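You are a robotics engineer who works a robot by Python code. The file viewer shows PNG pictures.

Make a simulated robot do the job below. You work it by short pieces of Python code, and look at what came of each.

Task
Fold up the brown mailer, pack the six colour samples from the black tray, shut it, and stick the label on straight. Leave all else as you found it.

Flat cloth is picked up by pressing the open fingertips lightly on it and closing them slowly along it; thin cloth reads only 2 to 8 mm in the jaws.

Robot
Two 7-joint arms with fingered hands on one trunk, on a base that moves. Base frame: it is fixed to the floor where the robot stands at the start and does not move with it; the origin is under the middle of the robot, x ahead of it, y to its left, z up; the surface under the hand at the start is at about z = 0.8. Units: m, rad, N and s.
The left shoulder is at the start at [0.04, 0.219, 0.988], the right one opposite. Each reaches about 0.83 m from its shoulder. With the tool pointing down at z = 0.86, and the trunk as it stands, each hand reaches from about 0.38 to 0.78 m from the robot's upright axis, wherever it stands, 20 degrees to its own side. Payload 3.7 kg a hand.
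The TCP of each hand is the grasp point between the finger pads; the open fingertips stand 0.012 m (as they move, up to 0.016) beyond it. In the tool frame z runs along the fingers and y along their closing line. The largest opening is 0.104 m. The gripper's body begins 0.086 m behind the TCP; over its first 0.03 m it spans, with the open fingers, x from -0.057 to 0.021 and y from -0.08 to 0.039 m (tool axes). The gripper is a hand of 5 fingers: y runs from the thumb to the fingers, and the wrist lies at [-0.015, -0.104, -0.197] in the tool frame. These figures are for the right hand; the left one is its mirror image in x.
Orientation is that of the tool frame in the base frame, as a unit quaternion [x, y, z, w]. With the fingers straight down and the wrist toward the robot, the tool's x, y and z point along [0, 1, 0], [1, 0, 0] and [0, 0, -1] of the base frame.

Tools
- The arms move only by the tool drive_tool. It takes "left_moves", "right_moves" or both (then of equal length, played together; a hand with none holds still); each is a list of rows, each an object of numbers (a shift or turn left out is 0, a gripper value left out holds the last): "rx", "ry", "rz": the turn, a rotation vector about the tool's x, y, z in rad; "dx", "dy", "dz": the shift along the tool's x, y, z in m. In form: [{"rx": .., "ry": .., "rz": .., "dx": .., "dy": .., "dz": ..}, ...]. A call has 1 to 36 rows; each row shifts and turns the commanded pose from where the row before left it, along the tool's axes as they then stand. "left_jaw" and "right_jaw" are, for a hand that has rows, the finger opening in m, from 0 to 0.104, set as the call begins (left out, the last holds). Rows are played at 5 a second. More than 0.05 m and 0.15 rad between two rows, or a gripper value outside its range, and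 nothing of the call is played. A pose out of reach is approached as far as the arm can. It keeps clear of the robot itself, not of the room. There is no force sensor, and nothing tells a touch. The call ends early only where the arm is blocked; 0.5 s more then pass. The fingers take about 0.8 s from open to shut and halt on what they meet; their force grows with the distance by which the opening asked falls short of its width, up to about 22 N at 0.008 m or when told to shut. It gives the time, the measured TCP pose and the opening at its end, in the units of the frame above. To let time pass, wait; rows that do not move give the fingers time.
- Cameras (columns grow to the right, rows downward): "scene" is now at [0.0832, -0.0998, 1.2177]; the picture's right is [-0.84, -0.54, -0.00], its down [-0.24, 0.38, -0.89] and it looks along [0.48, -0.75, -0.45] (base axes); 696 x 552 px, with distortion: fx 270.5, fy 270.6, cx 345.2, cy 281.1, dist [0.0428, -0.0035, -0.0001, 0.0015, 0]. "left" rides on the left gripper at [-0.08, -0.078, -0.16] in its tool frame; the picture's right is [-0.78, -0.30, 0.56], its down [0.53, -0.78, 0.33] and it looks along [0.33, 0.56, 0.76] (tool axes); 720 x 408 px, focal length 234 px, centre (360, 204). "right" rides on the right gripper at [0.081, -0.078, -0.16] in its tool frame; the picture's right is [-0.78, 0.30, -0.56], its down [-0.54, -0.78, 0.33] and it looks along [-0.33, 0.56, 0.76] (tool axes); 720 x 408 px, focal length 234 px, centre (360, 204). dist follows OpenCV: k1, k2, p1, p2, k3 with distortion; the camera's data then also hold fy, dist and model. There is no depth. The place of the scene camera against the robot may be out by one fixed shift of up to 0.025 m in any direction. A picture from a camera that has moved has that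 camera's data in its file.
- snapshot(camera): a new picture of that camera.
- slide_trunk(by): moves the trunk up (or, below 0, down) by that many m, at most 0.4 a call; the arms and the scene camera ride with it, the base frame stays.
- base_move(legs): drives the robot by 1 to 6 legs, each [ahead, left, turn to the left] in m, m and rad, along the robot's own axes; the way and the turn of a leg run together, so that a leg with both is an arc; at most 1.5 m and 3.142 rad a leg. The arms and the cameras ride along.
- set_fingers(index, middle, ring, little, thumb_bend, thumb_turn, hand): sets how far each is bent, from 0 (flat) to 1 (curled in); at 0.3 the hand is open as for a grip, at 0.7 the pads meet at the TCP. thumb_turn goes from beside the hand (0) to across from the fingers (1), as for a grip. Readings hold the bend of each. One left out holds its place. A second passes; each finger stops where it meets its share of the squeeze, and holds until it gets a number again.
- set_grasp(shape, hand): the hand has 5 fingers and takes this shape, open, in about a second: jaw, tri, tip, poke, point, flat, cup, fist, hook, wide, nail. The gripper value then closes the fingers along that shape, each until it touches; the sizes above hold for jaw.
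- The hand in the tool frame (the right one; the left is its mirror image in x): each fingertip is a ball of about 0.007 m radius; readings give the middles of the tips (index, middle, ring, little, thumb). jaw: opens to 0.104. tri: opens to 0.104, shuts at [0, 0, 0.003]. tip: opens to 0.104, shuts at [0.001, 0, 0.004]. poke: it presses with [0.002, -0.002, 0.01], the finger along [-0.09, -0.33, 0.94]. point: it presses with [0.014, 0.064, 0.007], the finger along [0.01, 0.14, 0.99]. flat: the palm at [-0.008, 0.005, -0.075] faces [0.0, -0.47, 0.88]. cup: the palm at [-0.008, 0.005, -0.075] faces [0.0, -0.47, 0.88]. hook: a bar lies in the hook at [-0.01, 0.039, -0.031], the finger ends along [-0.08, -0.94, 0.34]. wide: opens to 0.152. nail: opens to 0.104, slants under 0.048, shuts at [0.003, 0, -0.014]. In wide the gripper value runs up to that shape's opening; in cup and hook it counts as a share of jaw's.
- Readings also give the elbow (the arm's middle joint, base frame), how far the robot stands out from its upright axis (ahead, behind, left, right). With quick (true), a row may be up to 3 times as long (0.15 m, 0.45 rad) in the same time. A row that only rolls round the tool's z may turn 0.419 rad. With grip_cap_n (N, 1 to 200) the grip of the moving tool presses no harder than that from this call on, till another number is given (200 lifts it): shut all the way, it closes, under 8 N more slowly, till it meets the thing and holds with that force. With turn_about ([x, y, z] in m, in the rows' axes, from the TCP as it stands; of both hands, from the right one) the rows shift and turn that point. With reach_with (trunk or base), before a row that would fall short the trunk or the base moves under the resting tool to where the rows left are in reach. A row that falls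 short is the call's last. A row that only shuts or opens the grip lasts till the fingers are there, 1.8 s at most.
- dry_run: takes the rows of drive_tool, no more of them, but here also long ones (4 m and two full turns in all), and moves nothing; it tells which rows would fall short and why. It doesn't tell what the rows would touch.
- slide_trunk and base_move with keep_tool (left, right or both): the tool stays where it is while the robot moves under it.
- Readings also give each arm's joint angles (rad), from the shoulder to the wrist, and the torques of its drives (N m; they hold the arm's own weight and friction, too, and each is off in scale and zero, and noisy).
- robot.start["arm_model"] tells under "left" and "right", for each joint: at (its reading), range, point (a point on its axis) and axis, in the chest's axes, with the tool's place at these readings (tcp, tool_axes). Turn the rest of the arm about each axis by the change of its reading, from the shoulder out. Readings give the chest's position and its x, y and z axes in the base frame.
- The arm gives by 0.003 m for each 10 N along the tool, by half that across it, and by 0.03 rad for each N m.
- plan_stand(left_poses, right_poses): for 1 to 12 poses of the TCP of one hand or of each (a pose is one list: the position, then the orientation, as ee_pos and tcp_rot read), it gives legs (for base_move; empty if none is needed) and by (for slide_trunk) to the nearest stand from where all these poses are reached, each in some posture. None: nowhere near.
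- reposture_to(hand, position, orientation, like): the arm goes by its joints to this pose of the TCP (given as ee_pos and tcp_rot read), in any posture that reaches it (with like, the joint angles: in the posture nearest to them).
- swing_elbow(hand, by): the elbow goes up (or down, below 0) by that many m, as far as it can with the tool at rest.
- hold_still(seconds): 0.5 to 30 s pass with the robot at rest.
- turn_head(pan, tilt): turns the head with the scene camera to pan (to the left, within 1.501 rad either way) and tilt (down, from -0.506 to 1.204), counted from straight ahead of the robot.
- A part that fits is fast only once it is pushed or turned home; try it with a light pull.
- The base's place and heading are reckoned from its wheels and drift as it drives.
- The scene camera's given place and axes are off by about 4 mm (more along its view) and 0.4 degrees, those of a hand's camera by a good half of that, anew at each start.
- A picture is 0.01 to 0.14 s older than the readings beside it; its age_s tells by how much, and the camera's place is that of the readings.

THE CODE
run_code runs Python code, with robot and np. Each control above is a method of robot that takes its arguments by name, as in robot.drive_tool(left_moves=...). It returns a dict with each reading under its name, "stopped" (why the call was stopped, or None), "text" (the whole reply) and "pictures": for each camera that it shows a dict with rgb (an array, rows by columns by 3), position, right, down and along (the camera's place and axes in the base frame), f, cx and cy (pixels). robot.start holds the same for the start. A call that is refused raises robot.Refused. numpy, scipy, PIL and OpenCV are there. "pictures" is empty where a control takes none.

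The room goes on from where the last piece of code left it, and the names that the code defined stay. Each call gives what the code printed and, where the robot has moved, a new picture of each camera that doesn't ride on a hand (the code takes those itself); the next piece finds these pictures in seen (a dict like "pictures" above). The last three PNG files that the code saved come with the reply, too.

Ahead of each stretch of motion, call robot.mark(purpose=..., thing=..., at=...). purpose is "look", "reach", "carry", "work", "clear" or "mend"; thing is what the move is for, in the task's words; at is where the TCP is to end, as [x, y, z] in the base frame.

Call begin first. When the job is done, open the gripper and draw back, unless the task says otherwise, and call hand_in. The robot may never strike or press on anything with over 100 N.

Request:
begin()

```text
The code runs in /workdir/runs/start0.
clock: 0.0
left_ee_pos: [0.5081, -0.0198, 0.9369]
left_tcp_rot: [0.707, 0.708, 0.001, -0.001]
left_gripper_width: 0.1037
left_shape: jaw
left_bend: [0.3, 0.3, 0.3, 0.3, 0.3, 0.97]
left_fingertips: [[-0.0066, 0.0579, 0.0029], [0.0111, 0.0595, 0.005], [0.0277, 0.0599, -0.0002], [0.0426, 0.0567, -0.0193], [0.0005, -0.0589, 0.0021]]
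left_joint angles: [1.449, 0.079, -0.915, 1.616, 0.731, -2.011, 1.07]
left_joint torques: [16.96, -2.21, 4.35, 3.21, -0.6, 0.36, 0.03]
left_elbow: [0.3551, 0.2297, 0.958]
right_ee_pos: [0.3533, -0.5004, 0.917]
right_tcp_rot: [0.707, 0.707, 0.001, -0.001]
right_gripper_width: 0.1033
right_shape: jaw
right_bend: [0.3, 0.3, 0.3, 0.3, 0.3, 0.97]
right_fingertips: [[0.0066, 0.0585, 0.003], [-0.0106, 0.0594, 0.0029], [-0.0277, 0.0594, 0.0001], [-0.043, 0.0567, -0.0188], [0.0002, -0.0593, 0.0021]]
right_joint angles: [0.056, 1.215, 0.777, 1.922, 1.34, -1.812, 0.094]
right_joint torques: [5.57, 12.95, 6.27, 2.16, -0.1, 0.95, -0.18]
right_elbow: [0.0594, -0.5227, 0.8921]
trunk travel left (down, up): [-0.225, 0.246]
robot x, y, heading: [-0.0004, -0.0027, 0.001]
stands out: [0.585, 0.428, 0.292, 0.586]
chest position: [0.0005, -0.0021, 0.9881]
chest axes: [[1.0, 0.0, -0.0008], [0.0, 1.0, 0.0023], [0.0008, -0.0023, 1.0]]
head pan, tilt: [-1.0, 0.464]
at 0 s; pictures: scene
```

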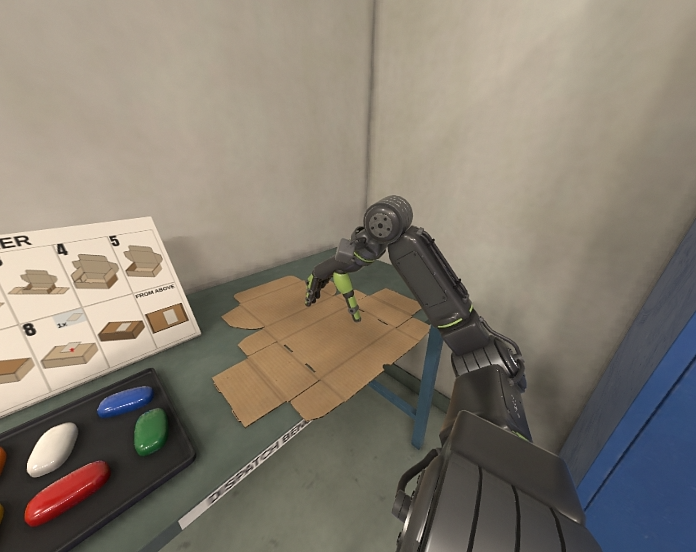

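```python
import json, os
from PIL import Image
print(os.getcwd())
s=robot.start
for k,v in s.items():
    if k=='pictures':
        for c,p in v.items():
            print(c,{kk:(vv if kk!='rgb' else vv.shape) for kk,vv in p.items()})
    else: print(k,v)
print([m for m in dir(robot) if not m.startswith('_')])
for c in ['left','right']:
    r=robot.snapshot(camera=c)
    p=r['pictures'][c]
    Image.fromarray(p['rgb']).resize((1440,816),Image.LANCZOS).save(f'{c}0.png')
    print({kk:(vv if kk!='rgb' else vv.shape) for kk,vv in p.items()})
```

```text
/workdir/runs/start0
stopped None
text clock: 0.0
left_ee_pos: [0.5081, -0.0198, 0.9369]
left_tcp_rot: [0.707, 0.708, 0.001, -0.001]
left_gripper_width: 0.1037
left_shape: jaw
left_bend: [0.3, 0.3, 0.3, 0.3, 0.3, 0.97]
left_fingertips: [[-0.0066, 0.0579, 0.0029], [0.0111, 0.0595, 0.005], [0.0277, 0.0599, -0.0002], [0.0426, 0.0567, -0.0193], [0.0005, -0.0589, 0.0021]]
left_joint angles: [1.449, 0.079, -0.915, 1.616, 0.731, -2.011, 1.07]
left_joint torques: [16.96, -2.21, 4.35, 3.21, -0.6, 0.36, 0.03]
left_elbow: [0.3551, 0.2297, 0.958]
right_ee_pos: [0.3533, -0.5004, 0.917]
right_tcp_rot: [0.707, 0.707, 0.001, -0.001]
right_gripper_width: 0.1033
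right_shape: jaw
right_bend: [0.3, 0.3, 0.3, 0.3, 0.3, 0.97]
right_fingertips: [[0.0066, 0.0585, 0.003], [-0.0106, 0.0594, 0.0029], [-0.0277, 0.0594, 0.0001], [-0.043, 0.0567, -0.0188], [0.0002, -0.0593, 0.0021]]
right_joint angles: [0.056, 1.215, 0.777, 1.922, 1.34, -1.812, 0.094]
right_joint torques: [5.57, 12.95, 6.27, 2.16, -0.1, 0.95, -0.18]
right_elbow: [0.0594, -0.5227, 0.8921]
trunk travel left (down, up): [-0.225, 0.246]
robot x, y, heading: [-0.0004, -0.0027, 0.001]
stands out: [0.585, 0.428, 0.292, 0.586]
chest position: [0.0005, -0.0021, 0.9881]
chest axes: [[1.0, 0.0, -0.0008], [0.0, 1.0, 0.0023], [0.0008, -0.0023, 1.0]]
head pan, tilt: [-1.0, 0.464]
clock 0.0
left_ee_pos [0.5081, -0.0198, 0.9369]
left_tcp_rot [0.707, 0.708, 0.001, -0.001]
left_gripper_width 0.1037
left_shape jaw
left_bend [0.3, 0.3, 0.3, 0.3, 0.3, 0.97]
left_fingertips [[-0.0066, 0.0579, 0.0029], [0.0111, 0.0595, 0.005], [0.0277, 0.0599, -0.0002], [0.0426, 0.0567, -0.0193], [0.0005, -0.0589, 0.0021]]
left_joint angles [1.449, 0.079, -0.915, 1.616, 0.731, -2.011, 1.07]
left_joint torques [16.96, -2.21, 4.35, 3.21, -0.6, 0.36, 0.03]
left_elbow [0.3551, 0.2297, 0.958]
right_ee_pos [0.3533, -0.5004, 0.917]
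right_tcp_rot [0.707, 0.707, 0.001, -0.001]
right_gripper_width 0.1033
right_shape jaw
right_bend [0.3, 0.3, 0.3, 0.3, 0.3, 0.97]
right_fingertips [[0.0066, 0.0585, 0.003], [-0.0106, 0.0594, 0.0029], [-0.0277, 0.0594, 0.0001], [-0.043, 0.0567, -0.0188], [0.0002, -0.0593, 0.0021]]
right_joint angles [0.056, 1.215, 0.777, 1.922, 1.34, -1.812, 0.094]
right_joint torques [5.57, 12.95, 6.27, 2.16, -0.1, 0.95, -0.18]
right_elbow [0.0594, -0.5227, 0.8921]
trunk travel left (down, up) [-0.225, 0.246]
robot x, y, heading [-0.0004, -0.0027, 0.001]
stands out [0.585, 0.428, 0.292, 0.586]
chest position [0.0005, -0.0021, 0.9881]
chest axes [[1.0, 0.0, -0.0008], [0.0, 1.0, 0.0023], [0.0008, -0.0023, 1.0]]
head pan, tilt [-1.0, 0.464]
scene {'position': array([ 0.0832, -0.0998,  1.2177]), 'right': array([-8.419e-01, -5.397e-01, -5.000e-04]), 'down': array([-0.242 ,  0.3785, -0.8934]), 'along': array([ 0.4824, -0.752 , -0.4493]), 'f': 270.5, 'cx': 345.2, 'cy': 281.1, 'fy': 270.6, 'dist': array([ 0.0428, -0.0035, -0.0001,  0.0015,  0.    ]), 'model': 'radial', 'age_s': 0.028, 'rgb': (552, 696, 3)}
right {'position': array([ 0.2766, -0.4214,  1.0763]), 'right': array([ 0.2957, -0.7771,  0.5554]), 'down': array([-0.777 , -0.534 , -0.3334]), 'along': array([ 0.5557, -0.333 , -0.7618]), 'f': 234.1, 'cx': 360.0, 'cy': 204.0, 'age_s': 0.05, 'rgb': (408, 720, 3)}
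left {'position': array([ 0.4315, -0.102 ,  1.0972]), 'right': array([-0.297 , -0.7747, -0.5582]), 'down': array([-0.7776,  0.5355, -0.3295]), 'along': array([ 0.5541,  0.3363, -0.7615]), 'f': 234.1, 'cx': 360.0, 'cy': 204.0, 'age_s': 0.051, 'rgb': (408, 720, 3)}
arm_model {'left': {'at': [1.4481, 0.07871, -0.91508, 1.61617, 0.73042, -2.0101, 1.06954], 'range': [[-1.15192, 2.96706], [-0.40143, 2.56563], [-2.56563, 2.56563], [0.03491, 2.51327], [-2.86234, 2.86234], [-2.00713, 2.00713], [-3.00197, 3.00197]], 'point': [[0.0392, 0.1529, 0.0003], [0.0392, 0.2214, 0.0001], [0.1333, 0.2289, -0.0114], [0.3558, 0.2305, -0.0264], [0.3842, 0.1572, 0.0284], [0.4023, -0.0004, 0.1487], [0.4354, -0.0006, 0.1048]], 'axis': [[0.0, -1.0, 0.0023], [0.1215, 0.0023, 0.9926], [-0.9895, -0.0783, 0.1213], [-0.0487, -0.6097, -0.7912], [-0.0908, 0.7915, -0.6044], [-0.7, -0.4824, -0.5266], [-0.6025, 0.0029, 0.7981]], 'slides': [False, False, False, False, False, False, False], 'tcp': [0.5069, -0.0161, -0.0484], 'tool_axes': [[0.0, 1.0, -0.0037], [1.0, 0.0, 0.0008], [0.0008, -0.0037, -1.0]]}, 'right': {'at': [0.05585, 1.2144, 0.77632, 1.92126, 1.34006, -1.81235, 0.09407], 'range': [[-1.15192, 2.96706], [-0.40143, 2.56563], [-2.56563, 2.56563], [0.03491, 2.51327], [-2.86234, 2.86234], [-2.00713, 2.00713], [-3.00197, 3.00197]], 'point': [[0.0392, -0.1483, 0.001], [0.0392, -0.2168, 0.0011], [0.0411, -0.3061, -0.0318], [0.0589, -0.5192, -0.0947], [0.1227, -0.5297, -0.024], [0.2476, -0.511, 0.1299], [0.2808, -0.5111, 0.086]], 'axis': [[0.0, -1.0, 0.0023], [-0.9984, -0.0001, -0.0566], [0.0197, -0.938, -0.3461], [-0.7374, -0.2474, 0.6285], [0.6274, 0.094, 0.773], [0.0751, -0.9954, 0.0601], [0.6025, -0.0028, -0.7981]], 'slides': [False, False, False, False, False, False, False], 'tcp': [0.3523, -0.4967, -0.0673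], 'tool_axes': [[0.0, 1.0, -0.0035], [1.0, 0.0, 0.0009], [0.0009, -0.0035, -1.0]]}}
['Refused', 'start']
{'position': array([ 0.4315, -0.102 ,  1.0972]), 'right': array([-0.297 , -0.7747, -0.5582]), 'down': array([-0.7776,  0.5355, -0.3295]), 'along': array([ 0.5541,  0.3363, -0.7615]), 'f': 234.1, 'cx': 360.0, 'cy': 204.0, 'age_s': 0.051, 'rgb': (408, 720, 3)}
{'position': array([ 0.2766, -0.4214,  1.0763]), 'right': array([ 0.2957, -0.7771,  0.5554]), 'down': array([-0.777 , -0.534 , -0.3334]), 'along': array([ 0.5557, -0.333 , -0.7618]), 'f': 234.1, 'cx': 360.0, 'cy': 204.0, 'age_s': 0.05, 'rgb': (408, 720, 3)}
at 0 s; pictures: left0.png, right0.png
```

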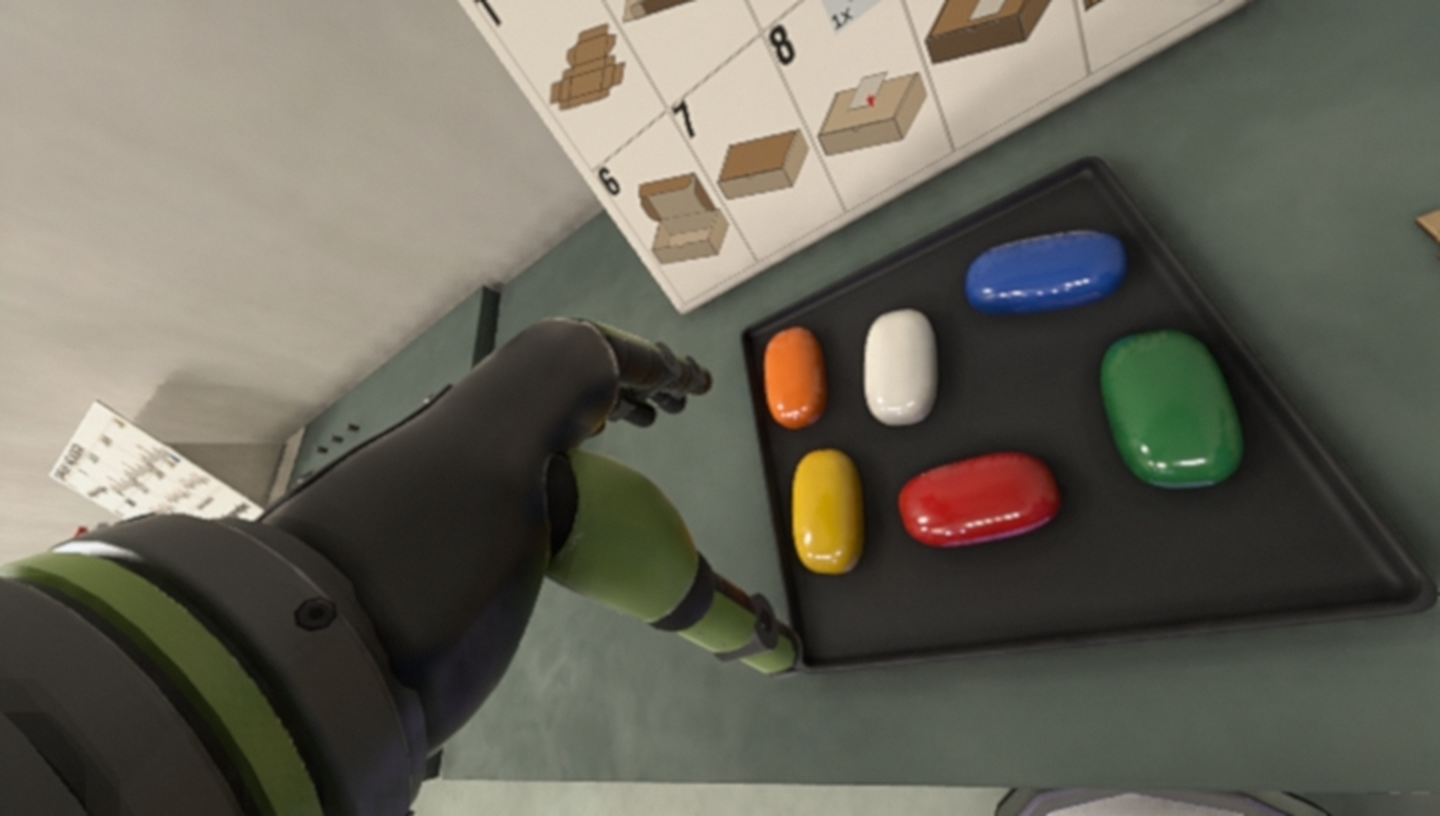

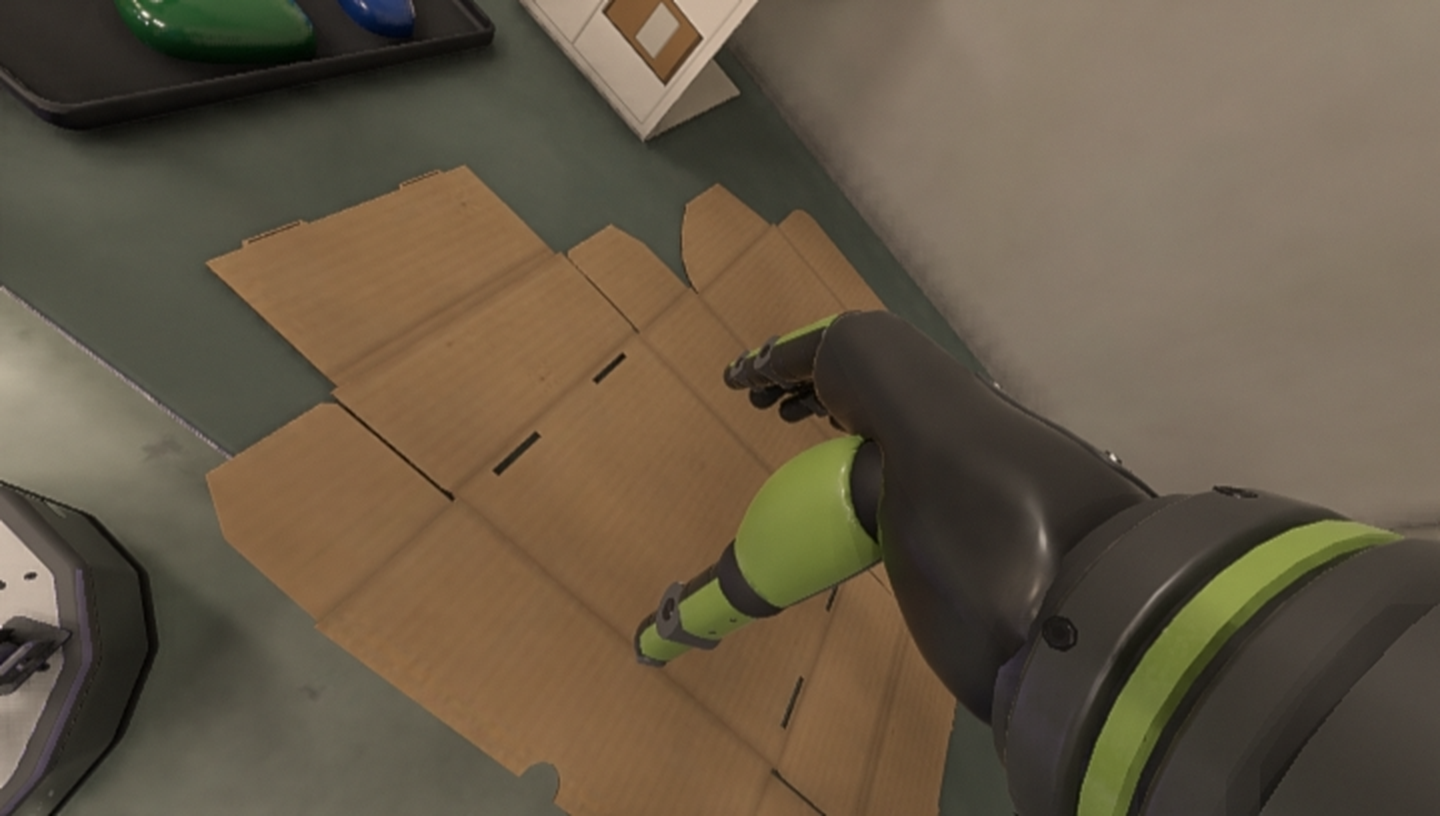

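```python
import cv2
from scipy.spatial.transform import Rotation as Rot
np.set_printoptions(precision=4,suppress=True)
PICS={}
def snap(c,name=None,scale=2,save=True):
    r=robot.snapshot(camera=c); p=r['pictures'][c]
    if name:
        PICS[name]=p
        if save:
            h,w=p['rgb'].shape[:2]
            Image.fromarray(p['rgb']).resize((int(w*scale),int(h*scale)),Image.LANCZOS).save(f'{name}.png')
    return p
def ray(p,u,v):
    if 'dist' in p:
        K=np.array([[p['f'],0,p['cx']],[0,p.get('fy',p['f']),p['cy']],[0,0,1]])
        x,y=cv2.undistortPointsIter(np.array([[[u,v]]],float),K,np.array(p['dist']),None,None,(3,50,1e-9))[0,0]
    else:
        x=(u-p['cx'])/p['f'];y=(v-p['cy'])/p['f']
    d=p['along']+x*p['right']+y*p['down']
    return np.array(p['position']),d/np.linalg.norm(d)
def onz(p,u,v,z):
    o,d=ray(p,u,v); return o+d*(z-o[2])/d[2]
def proj(p,X):
    X=np.atleast_2d(np.array(X,float))-p['position']
    c=np.stack([X@p['right'],X@p['down'],X@p['along']],1)
    K=np.array([[p['f'],0,p['cx']],[0,p.get('fy',p['f']),p['cy']],[0,0,1]])
    uv,_=cv2.projectPoints(c,np.zeros(3),np.zeros(3),K,np.array(p.get('dist',np.zeros(5)),float))
    return uv[:,0]
def tri(obs):
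    A=np.zeros((3,3));b=np.zeros(3)
    for p,u,v in obs:
        o,d=ray(p,u,v);M=np.eye(3)-np.outer(d,d);A+=M;b+=M@o
    X=np.linalg.solve(A,b)
    return X,[float(np.linalg.norm(np.cross(X-ray(p,u,v)[0],ray(p,u,v)[1]))) for p,u,v in obs]
def crop(p,x0,y0,x1,y1,s,name):
    im=Image.fromarray(p['rgb']).crop((x0,y0,x1,y1)).resize((int((x1-x0)*s),int((y1-y0)*s)),Image.BICUBIC); im.save(name+'.png'); return im
PICS['s0']=robot.start['pictures']['scene']; PICS['l0']=robot.start['pictures']['left']; PICS['r0']=robot.start['pictures']['right']
robot.mark(purpose='look',thing='instruction board and label',at=[0.508,-0.02,0.937])
r=robot.turn_head(pan=-0.25,tilt=0.45)
p=snap('scene','s1')
print({k:v for k,v in p.items() if k!='rgb'})
```

```text
{'position': array([ 0.133 , -0.0312,  1.2192]), 'right': array([-0.2459, -0.9693, -0.002 ]), 'down': array([-0.4232,  0.1093, -0.8994]), 'along': array([ 0.872 , -0.2203, -0.4371]), 'f': 270.5, 'cx': 345.2, 'cy': 281.1, 'fy': 270.6, 'dist': array([ 0.0428, -0.0035, -0.0001,  0.0015,  0.    ]), 'model': 'radial', 'age_s': 0.031}
at 2 s; pictures: scene, s1.png
```

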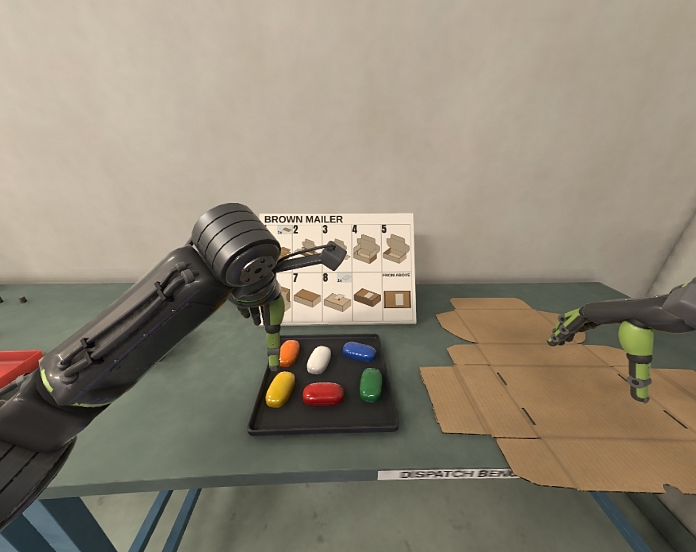

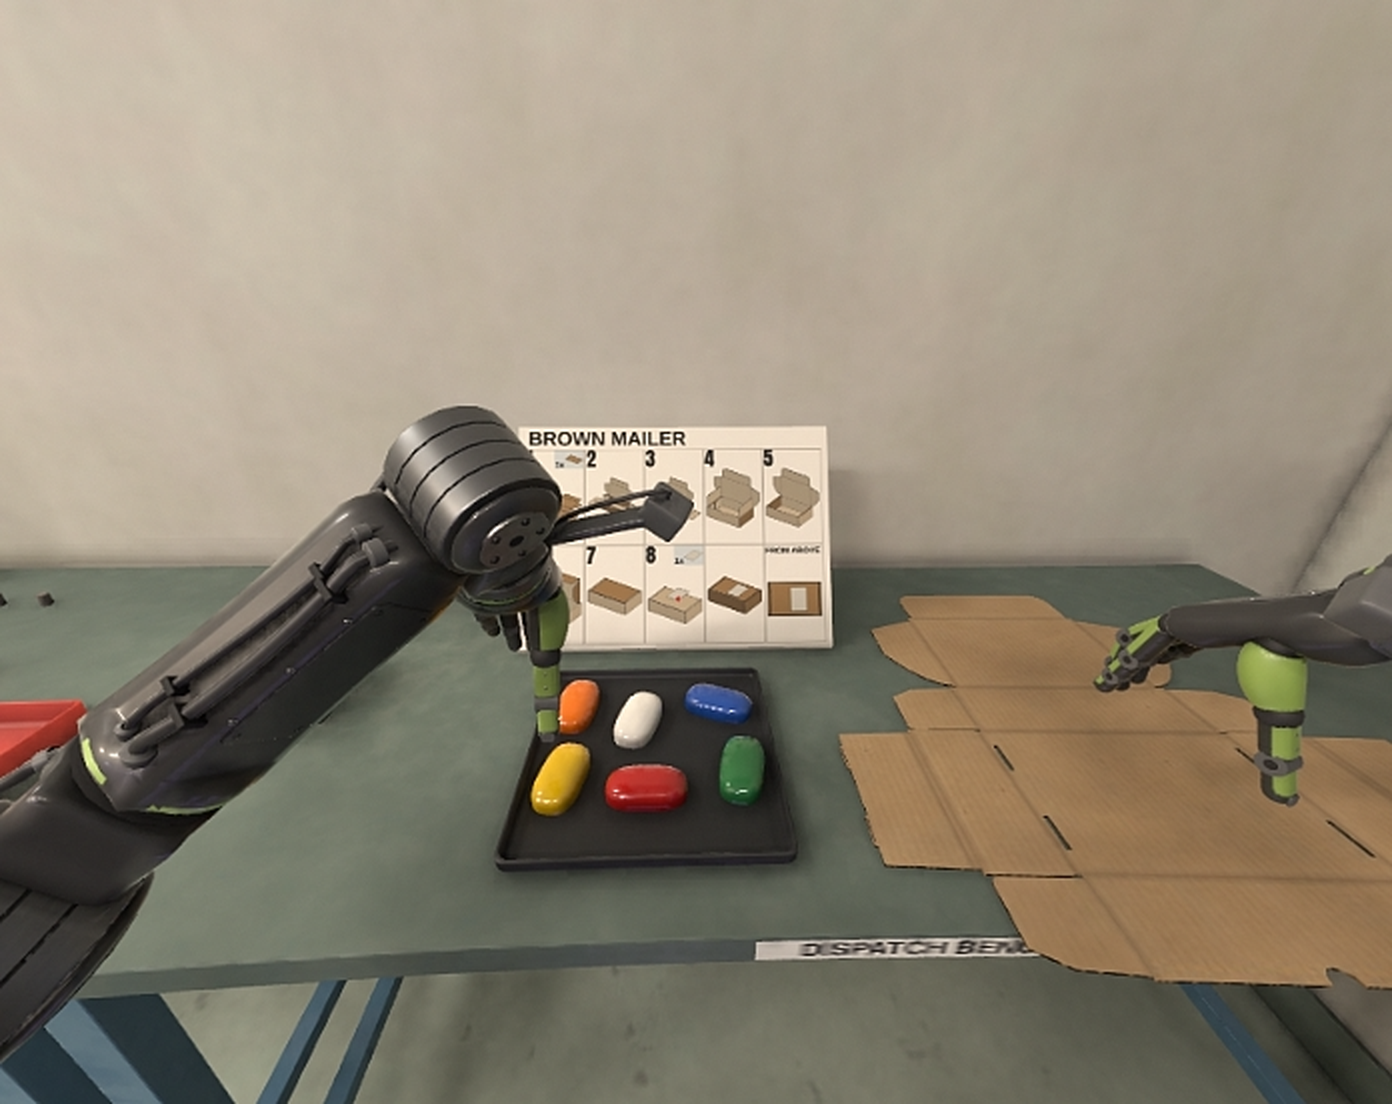

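```python
r=robot.turn_head(pan=0.65,tilt=0.45)
p=snap('scene','s2')
crop(PICS['s0'],0,200,220,420,5,'c1')
crop(PICS['l0'],200,0,640,170,3.3,'c2')
```

```text
at 3 s; pictures: scene, s2.png, c1.png, c2.png
```

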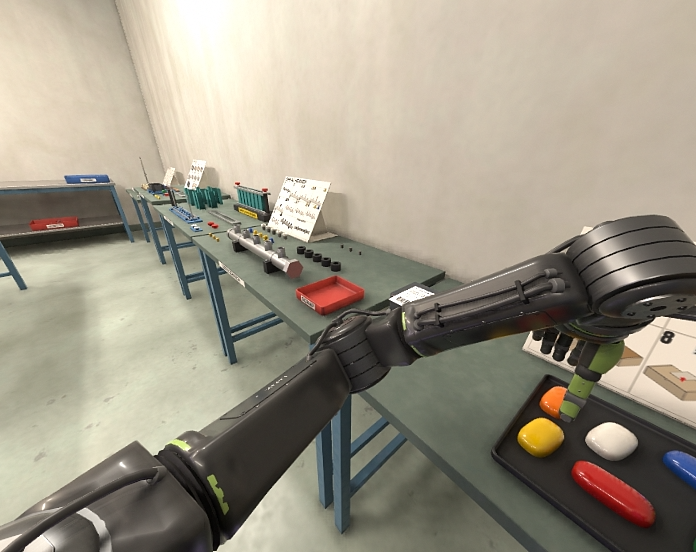

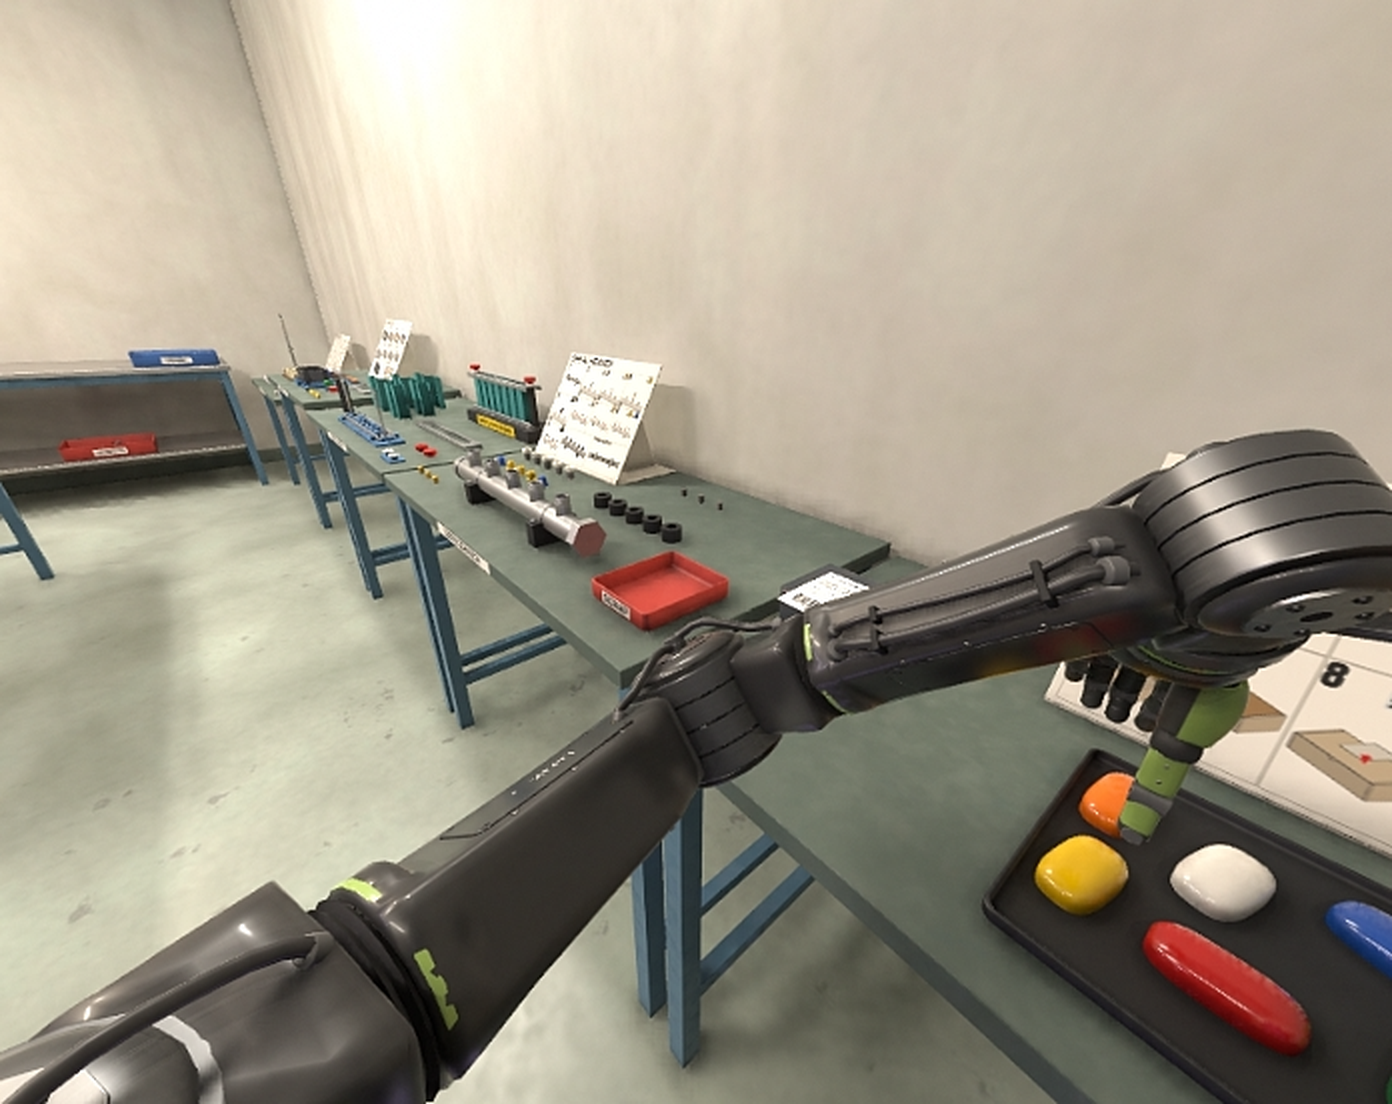

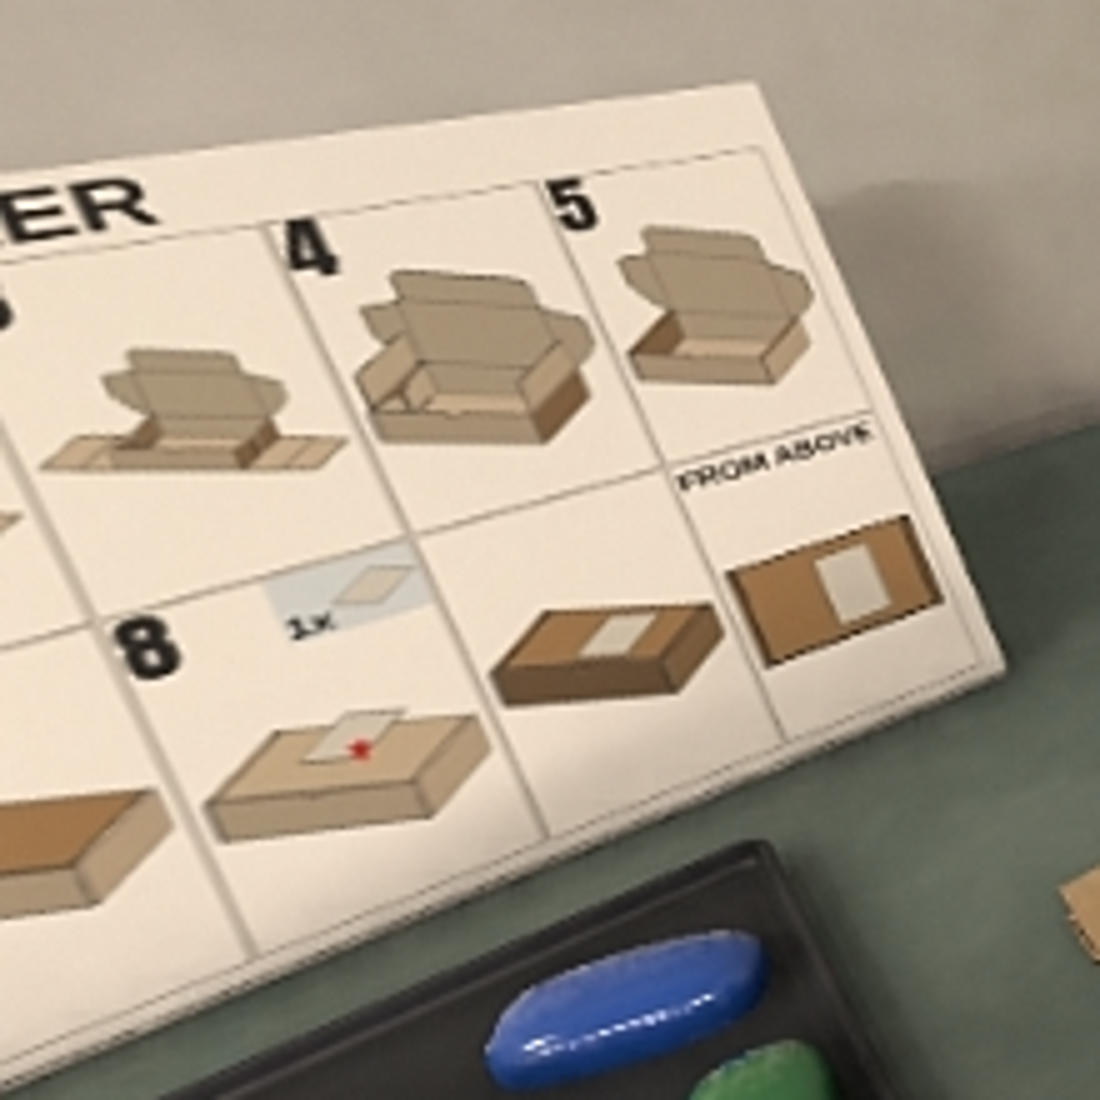

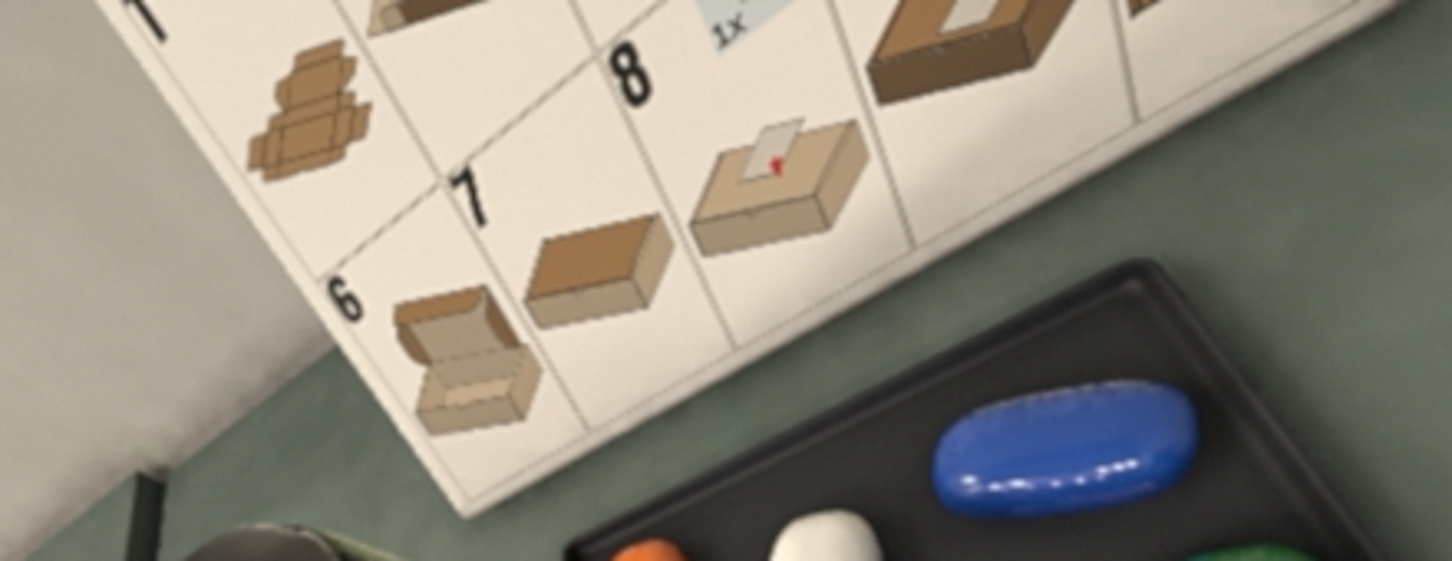

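```python
def ortho(p,z,x0,x1,y0,y1,res=0.001,R=None,O=None):
    # image: up = +x, left = +y
    xs=np.arange(x1,x0,-res); ys=np.arange(y1,y0,-res)
    X,Y=np.meshgrid(xs,ys,indexing='ij')
    P=np.stack([X.ravel(),Y.ravel(),np.full(X.size,z)],1)
    if R is not None: P=P@R.T+O
    Q=P-p['position']
    c=np.stack([Q@p['right'],Q@p['down'],Q@p['along']],1)
    bad=c[:,2]<0.02
    x=c[:,0]/np.maximum(c[:,2],.02); y=c[:,1]/np.maximum(c[:,2],.02)
    if 'dist' in p:
        k1,k2,p1,p2,k3=p['dist']; r2=x*x+y*y; bad|=r2>4
        g=1+k1*r2+k2*r2*r2
        x,y=x*g+2*p1*x*y+p2*(r2+2*x*x), y*g+p1*(r2+2*y*y)+2*p2*x*y
    u=(p['f']*x+p['cx']).reshape(X.shape).astype(np.float32); v=(p.get('fy',p['f'])*y+p['cy']).reshape(X.shape).astype(np.float32)
    u[bad.reshape(X.shape)]=-10
    return cv2.remap(p['rgb'],u,v,cv2.INTER_CUBIC)
def grid(im,x0,x1,y0,y1,res,step=0.05):
    im=im.copy()
    for x in np.arange(np.ceil(x0/step)*step,x1,step):
        r=int(round((x1-x)/res)); 
        cv2.putText(im,f'{x:.2f}',(2,r),0,0.45,(255,255,0),1)
        for y in np.arange(np.ceil(y0/step)*step,y1,step):
            c=int(round((y1-y)/res)); cv2.drawMarker(im,(c,r),(0,255,255),cv2.MARKER_CROSS,7,1)
    for y in np.arange(np.ceil(y0/step)*step,y1,step):
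        c=int(round((y1-y)/res)); cv2.putText(im,f'{y:.2f}',(c-15,12),0,0.45,(255,255,0),1)
    return im
s0,s1,r0,l0=PICS['s0'],PICS['s1'],PICS['r0'],PICS['l0']
# blank's left inner wall corners
print(tri([(s0,212.5,377.5),(s1,420,367),(r0,232.5,83)]))
print(tri([(s0,244.5,426.5),(s1,443,432.5),(r0,103.5,132)]))
print(tri([(s1,436,314.5),(r0,358,92),(s0,222,316)]))
print(tri([(s1,416.5,323),(r0,322.5,69.5),(s0,201,335)]))
B=(0.05,0.85,-1.0,0.0)
for n in ['s0','s1','r0']:
    Image.fromarray(grid(ortho(PICS[n],0.8,*B,res=0.0008),*B,0.0008)).save(f'o_{n}.png')
```

```text
(array([ 0.5364, -0.3019,  0.7865]), [0.0013541394602015176, 0.0005251387106514967, 0.0008932306160195599])
(array([ 0.3876, -0.2643,  0.7888]), [0.003600550578477516, 0.0007395892636966246, 0.004190522470907486])
(array([ 0.7254, -0.4555,  0.7813]), [0.0016687715537880008, 0.00044237506481636165, 0.0014339642069187255])
(array([ 0.6984, -0.3771,  0.7819]), [0.0023100263767389605, 0.002702585168798784, 0.002911088783695927])
at 3 s; pictures: o_s0.png, o_s1.png, o_r0.png
```

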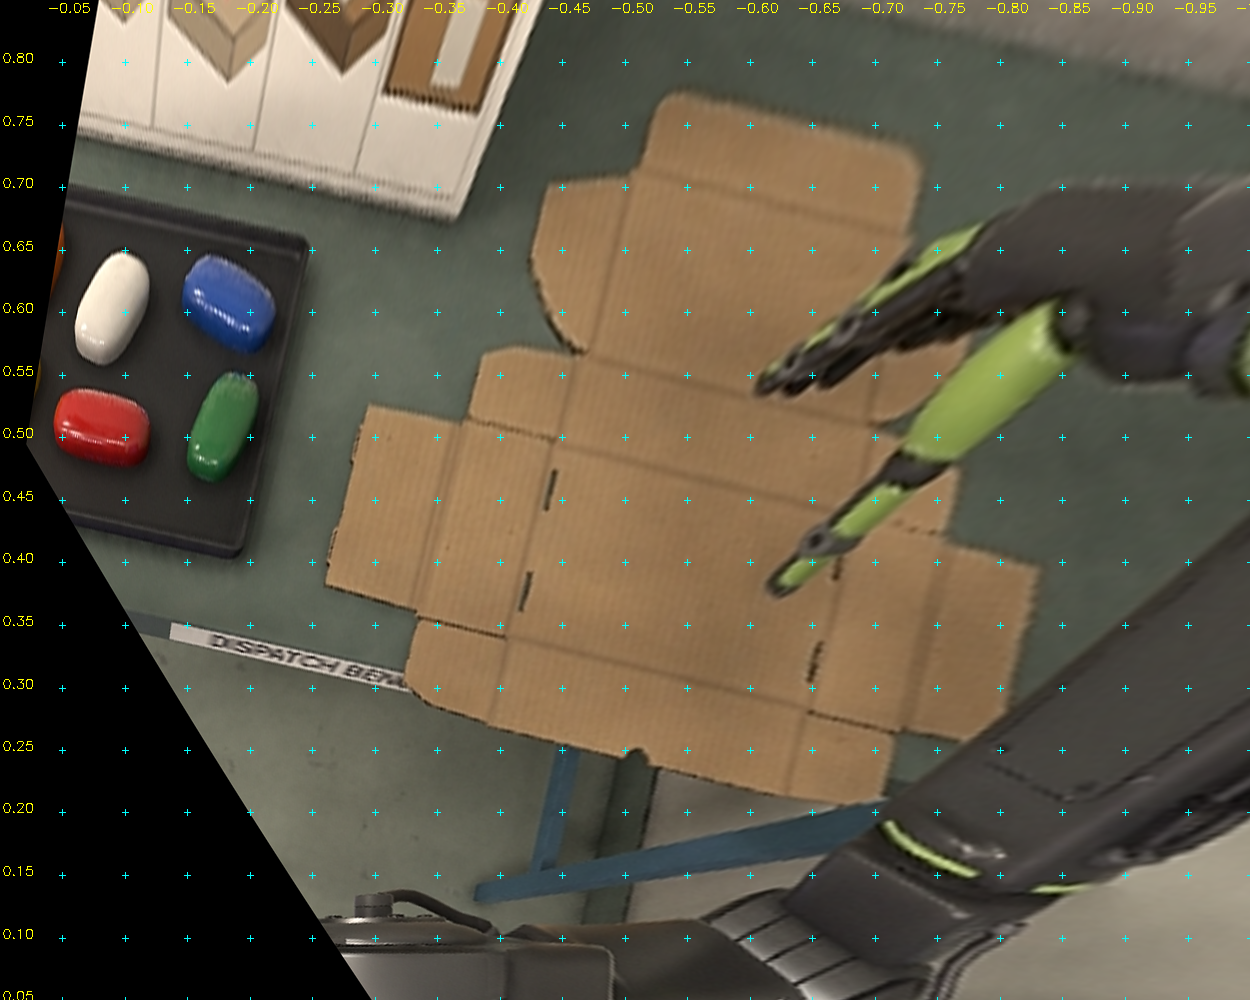

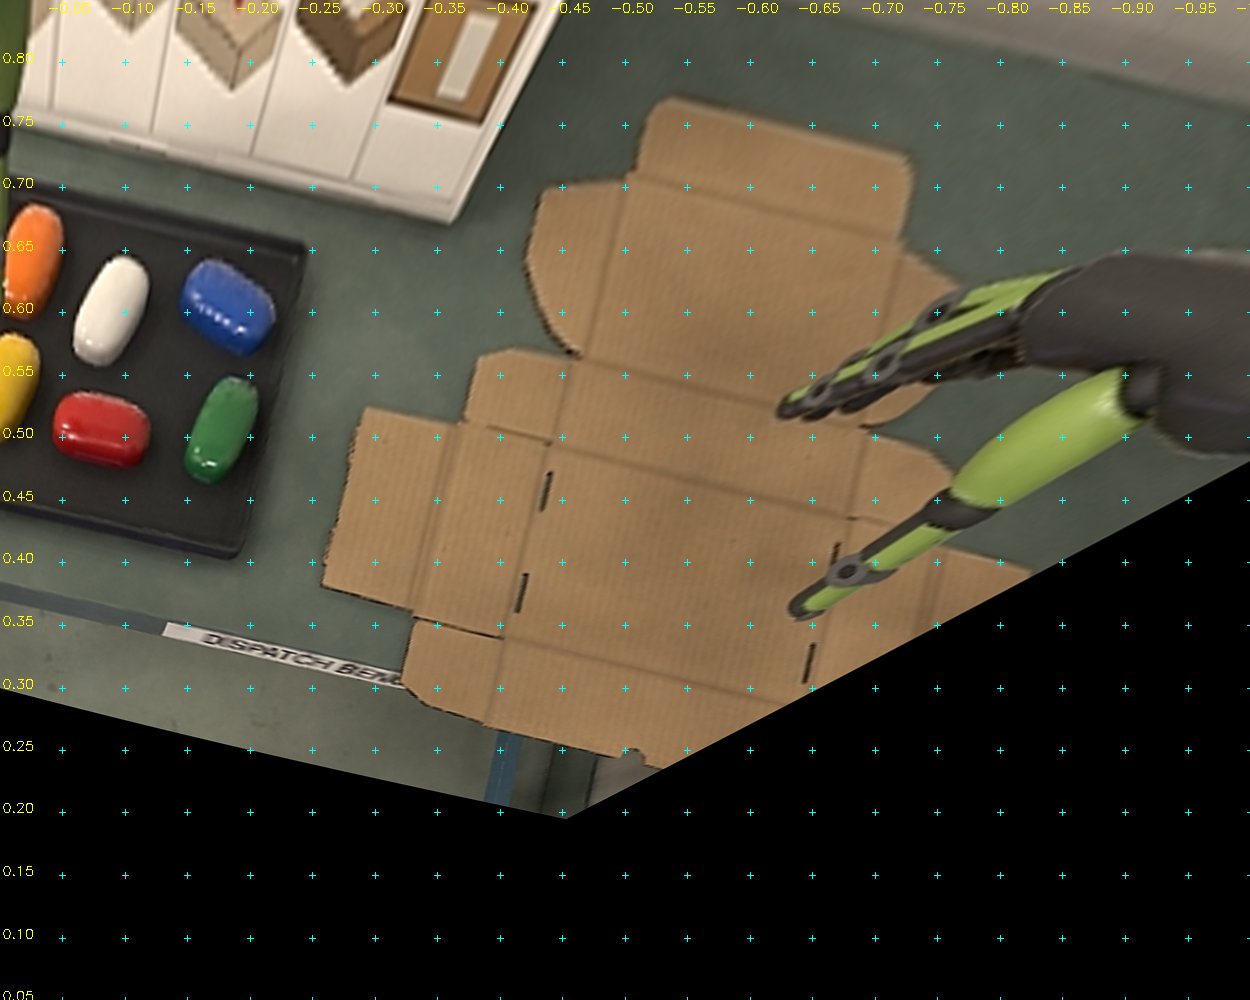

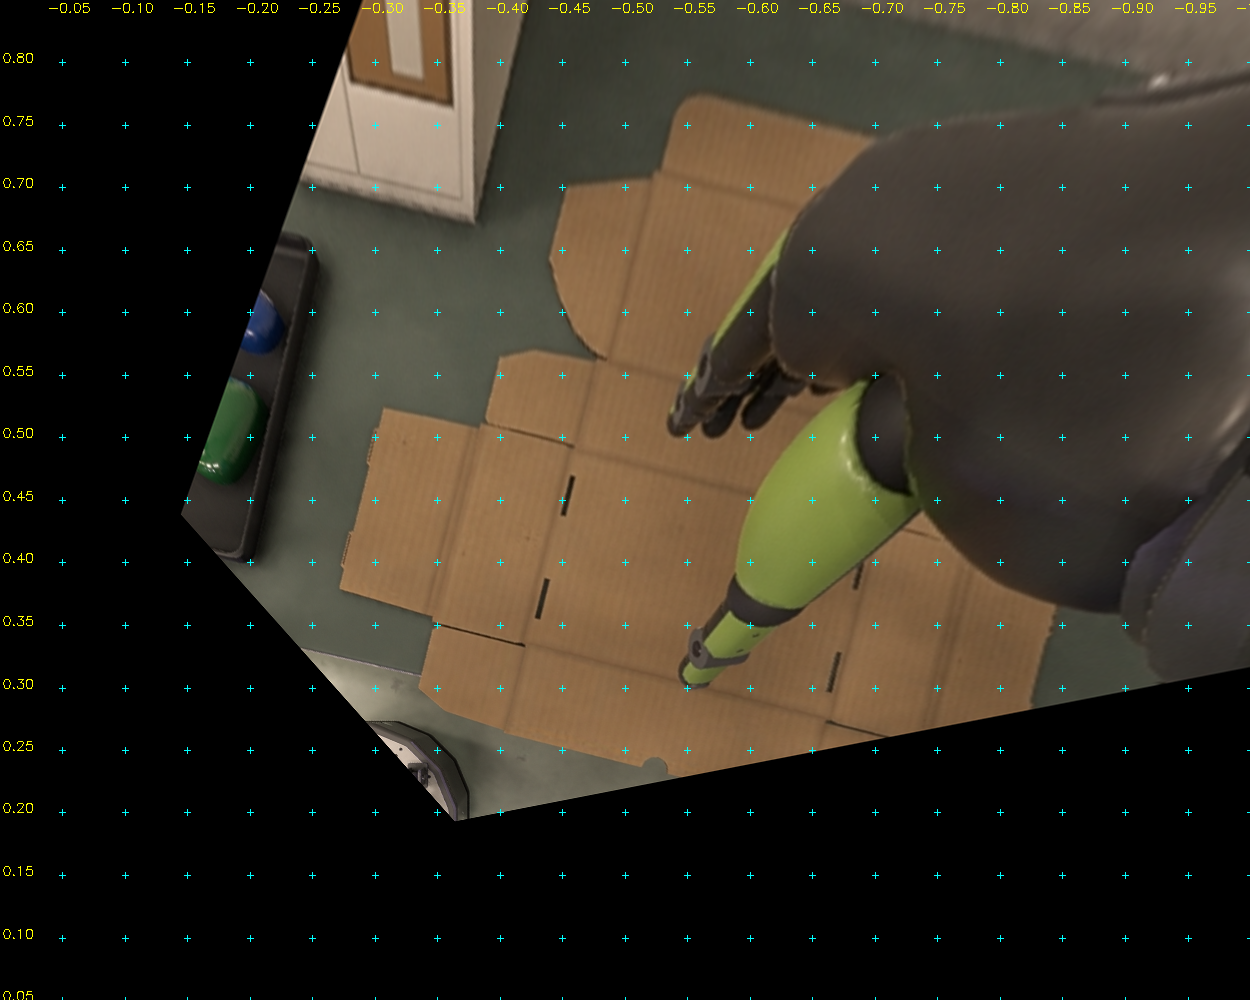

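```python
s2=PICS['s2']
# bench edge direction
a=onz(r0,1,143.5,0.8); b=onz(r0,116,228,0.8); print(a,b)
a=onz(l0,222,389.5,0.8); c=onz(l0,715,396,0.8); print(a,c)
d=b-a; phi=np.arctan2(-d[0],d[1]); phi=np.arctan(-d[0]/d[1]); print(np.degrees(phi), np.degrees(np.arctan(-(c-a)[0]/(c-a)[1])))
Rb=Rot.from_euler('z',phi).as_matrix()
for n,P in dict(edge=a,edge2=b,farR=onz(s1,599,282.5,0.8),farR0=onz(s0,340,247,0.8),legR=onz(s0,417,446,0),wallR1=onz(s0,440,400,0),wallR2=onz(s0,535,450,0),lab=onz(s2,413,295,0.84),legL=onz(s2,341,531,0)).items():
    print(n,P,Rb.T@P)
B=(0.25,1.0,-1.1,0.7)
ims=[grid(ortho(PICS[n],0.8,*B,res=0.0012,R=Rb,O=np.zeros(3)),*B,0.0012,0.1) for n in ['s0','s1','s2']]
Image.fromarray(np.vstack(ims[:2])).save('a.png')
Image.fromarray(ims[2]).save('b.png')
B=(0.3,0.92,-0.8,-0.12)
Image.fromarray(grid(ortho(r0,0.8,*B,res=0.0005,R=Rb,O=np.zeros(3)),*B,0.0005)).save('c.png')
```

```text
[ 0.3314 -0.2411  0.8   ] [ 0.3103 -0.3365  0.8   ]
[0.4799 0.4196 0.8   ] [ 0.347  -0.1652  0.8   ]
-12.641060006167445 -12.8058076059844
edge [0.4799 0.4196 0.8   ] [0.3765 0.5145 0.8   ]
edge2 [ 0.3103 -0.3365  0.8   ] [ 0.3765 -0.2605  0.8   ]
farR [ 0.7449 -1.0681  0.8   ] [ 0.9606 -0.8792  0.8   ]
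farR0 [ 0.7394 -1.0787  0.8   ] [ 0.9575 -0.8908  0.8   ]
legR [ 0.23   -0.9236  0.    ] [ 0.4265 -0.8509  0.    ]
wallR1 [ 0.2096 -1.2266  0.    ] [ 0.4729 -1.151   0.    ]
wallR2 [-0.2044 -1.1948  0.    ] [ 0.062  -1.2105  0.    ]
lab [0.7828 0.3278 0.84  ] [0.6921 0.4912 0.84  ]
legL [ 0.5022  0.3846 -0.    ] [ 0.4059  0.4852 -0.    ]
at 3 s; pictures: a.png, b.png, c.png
```

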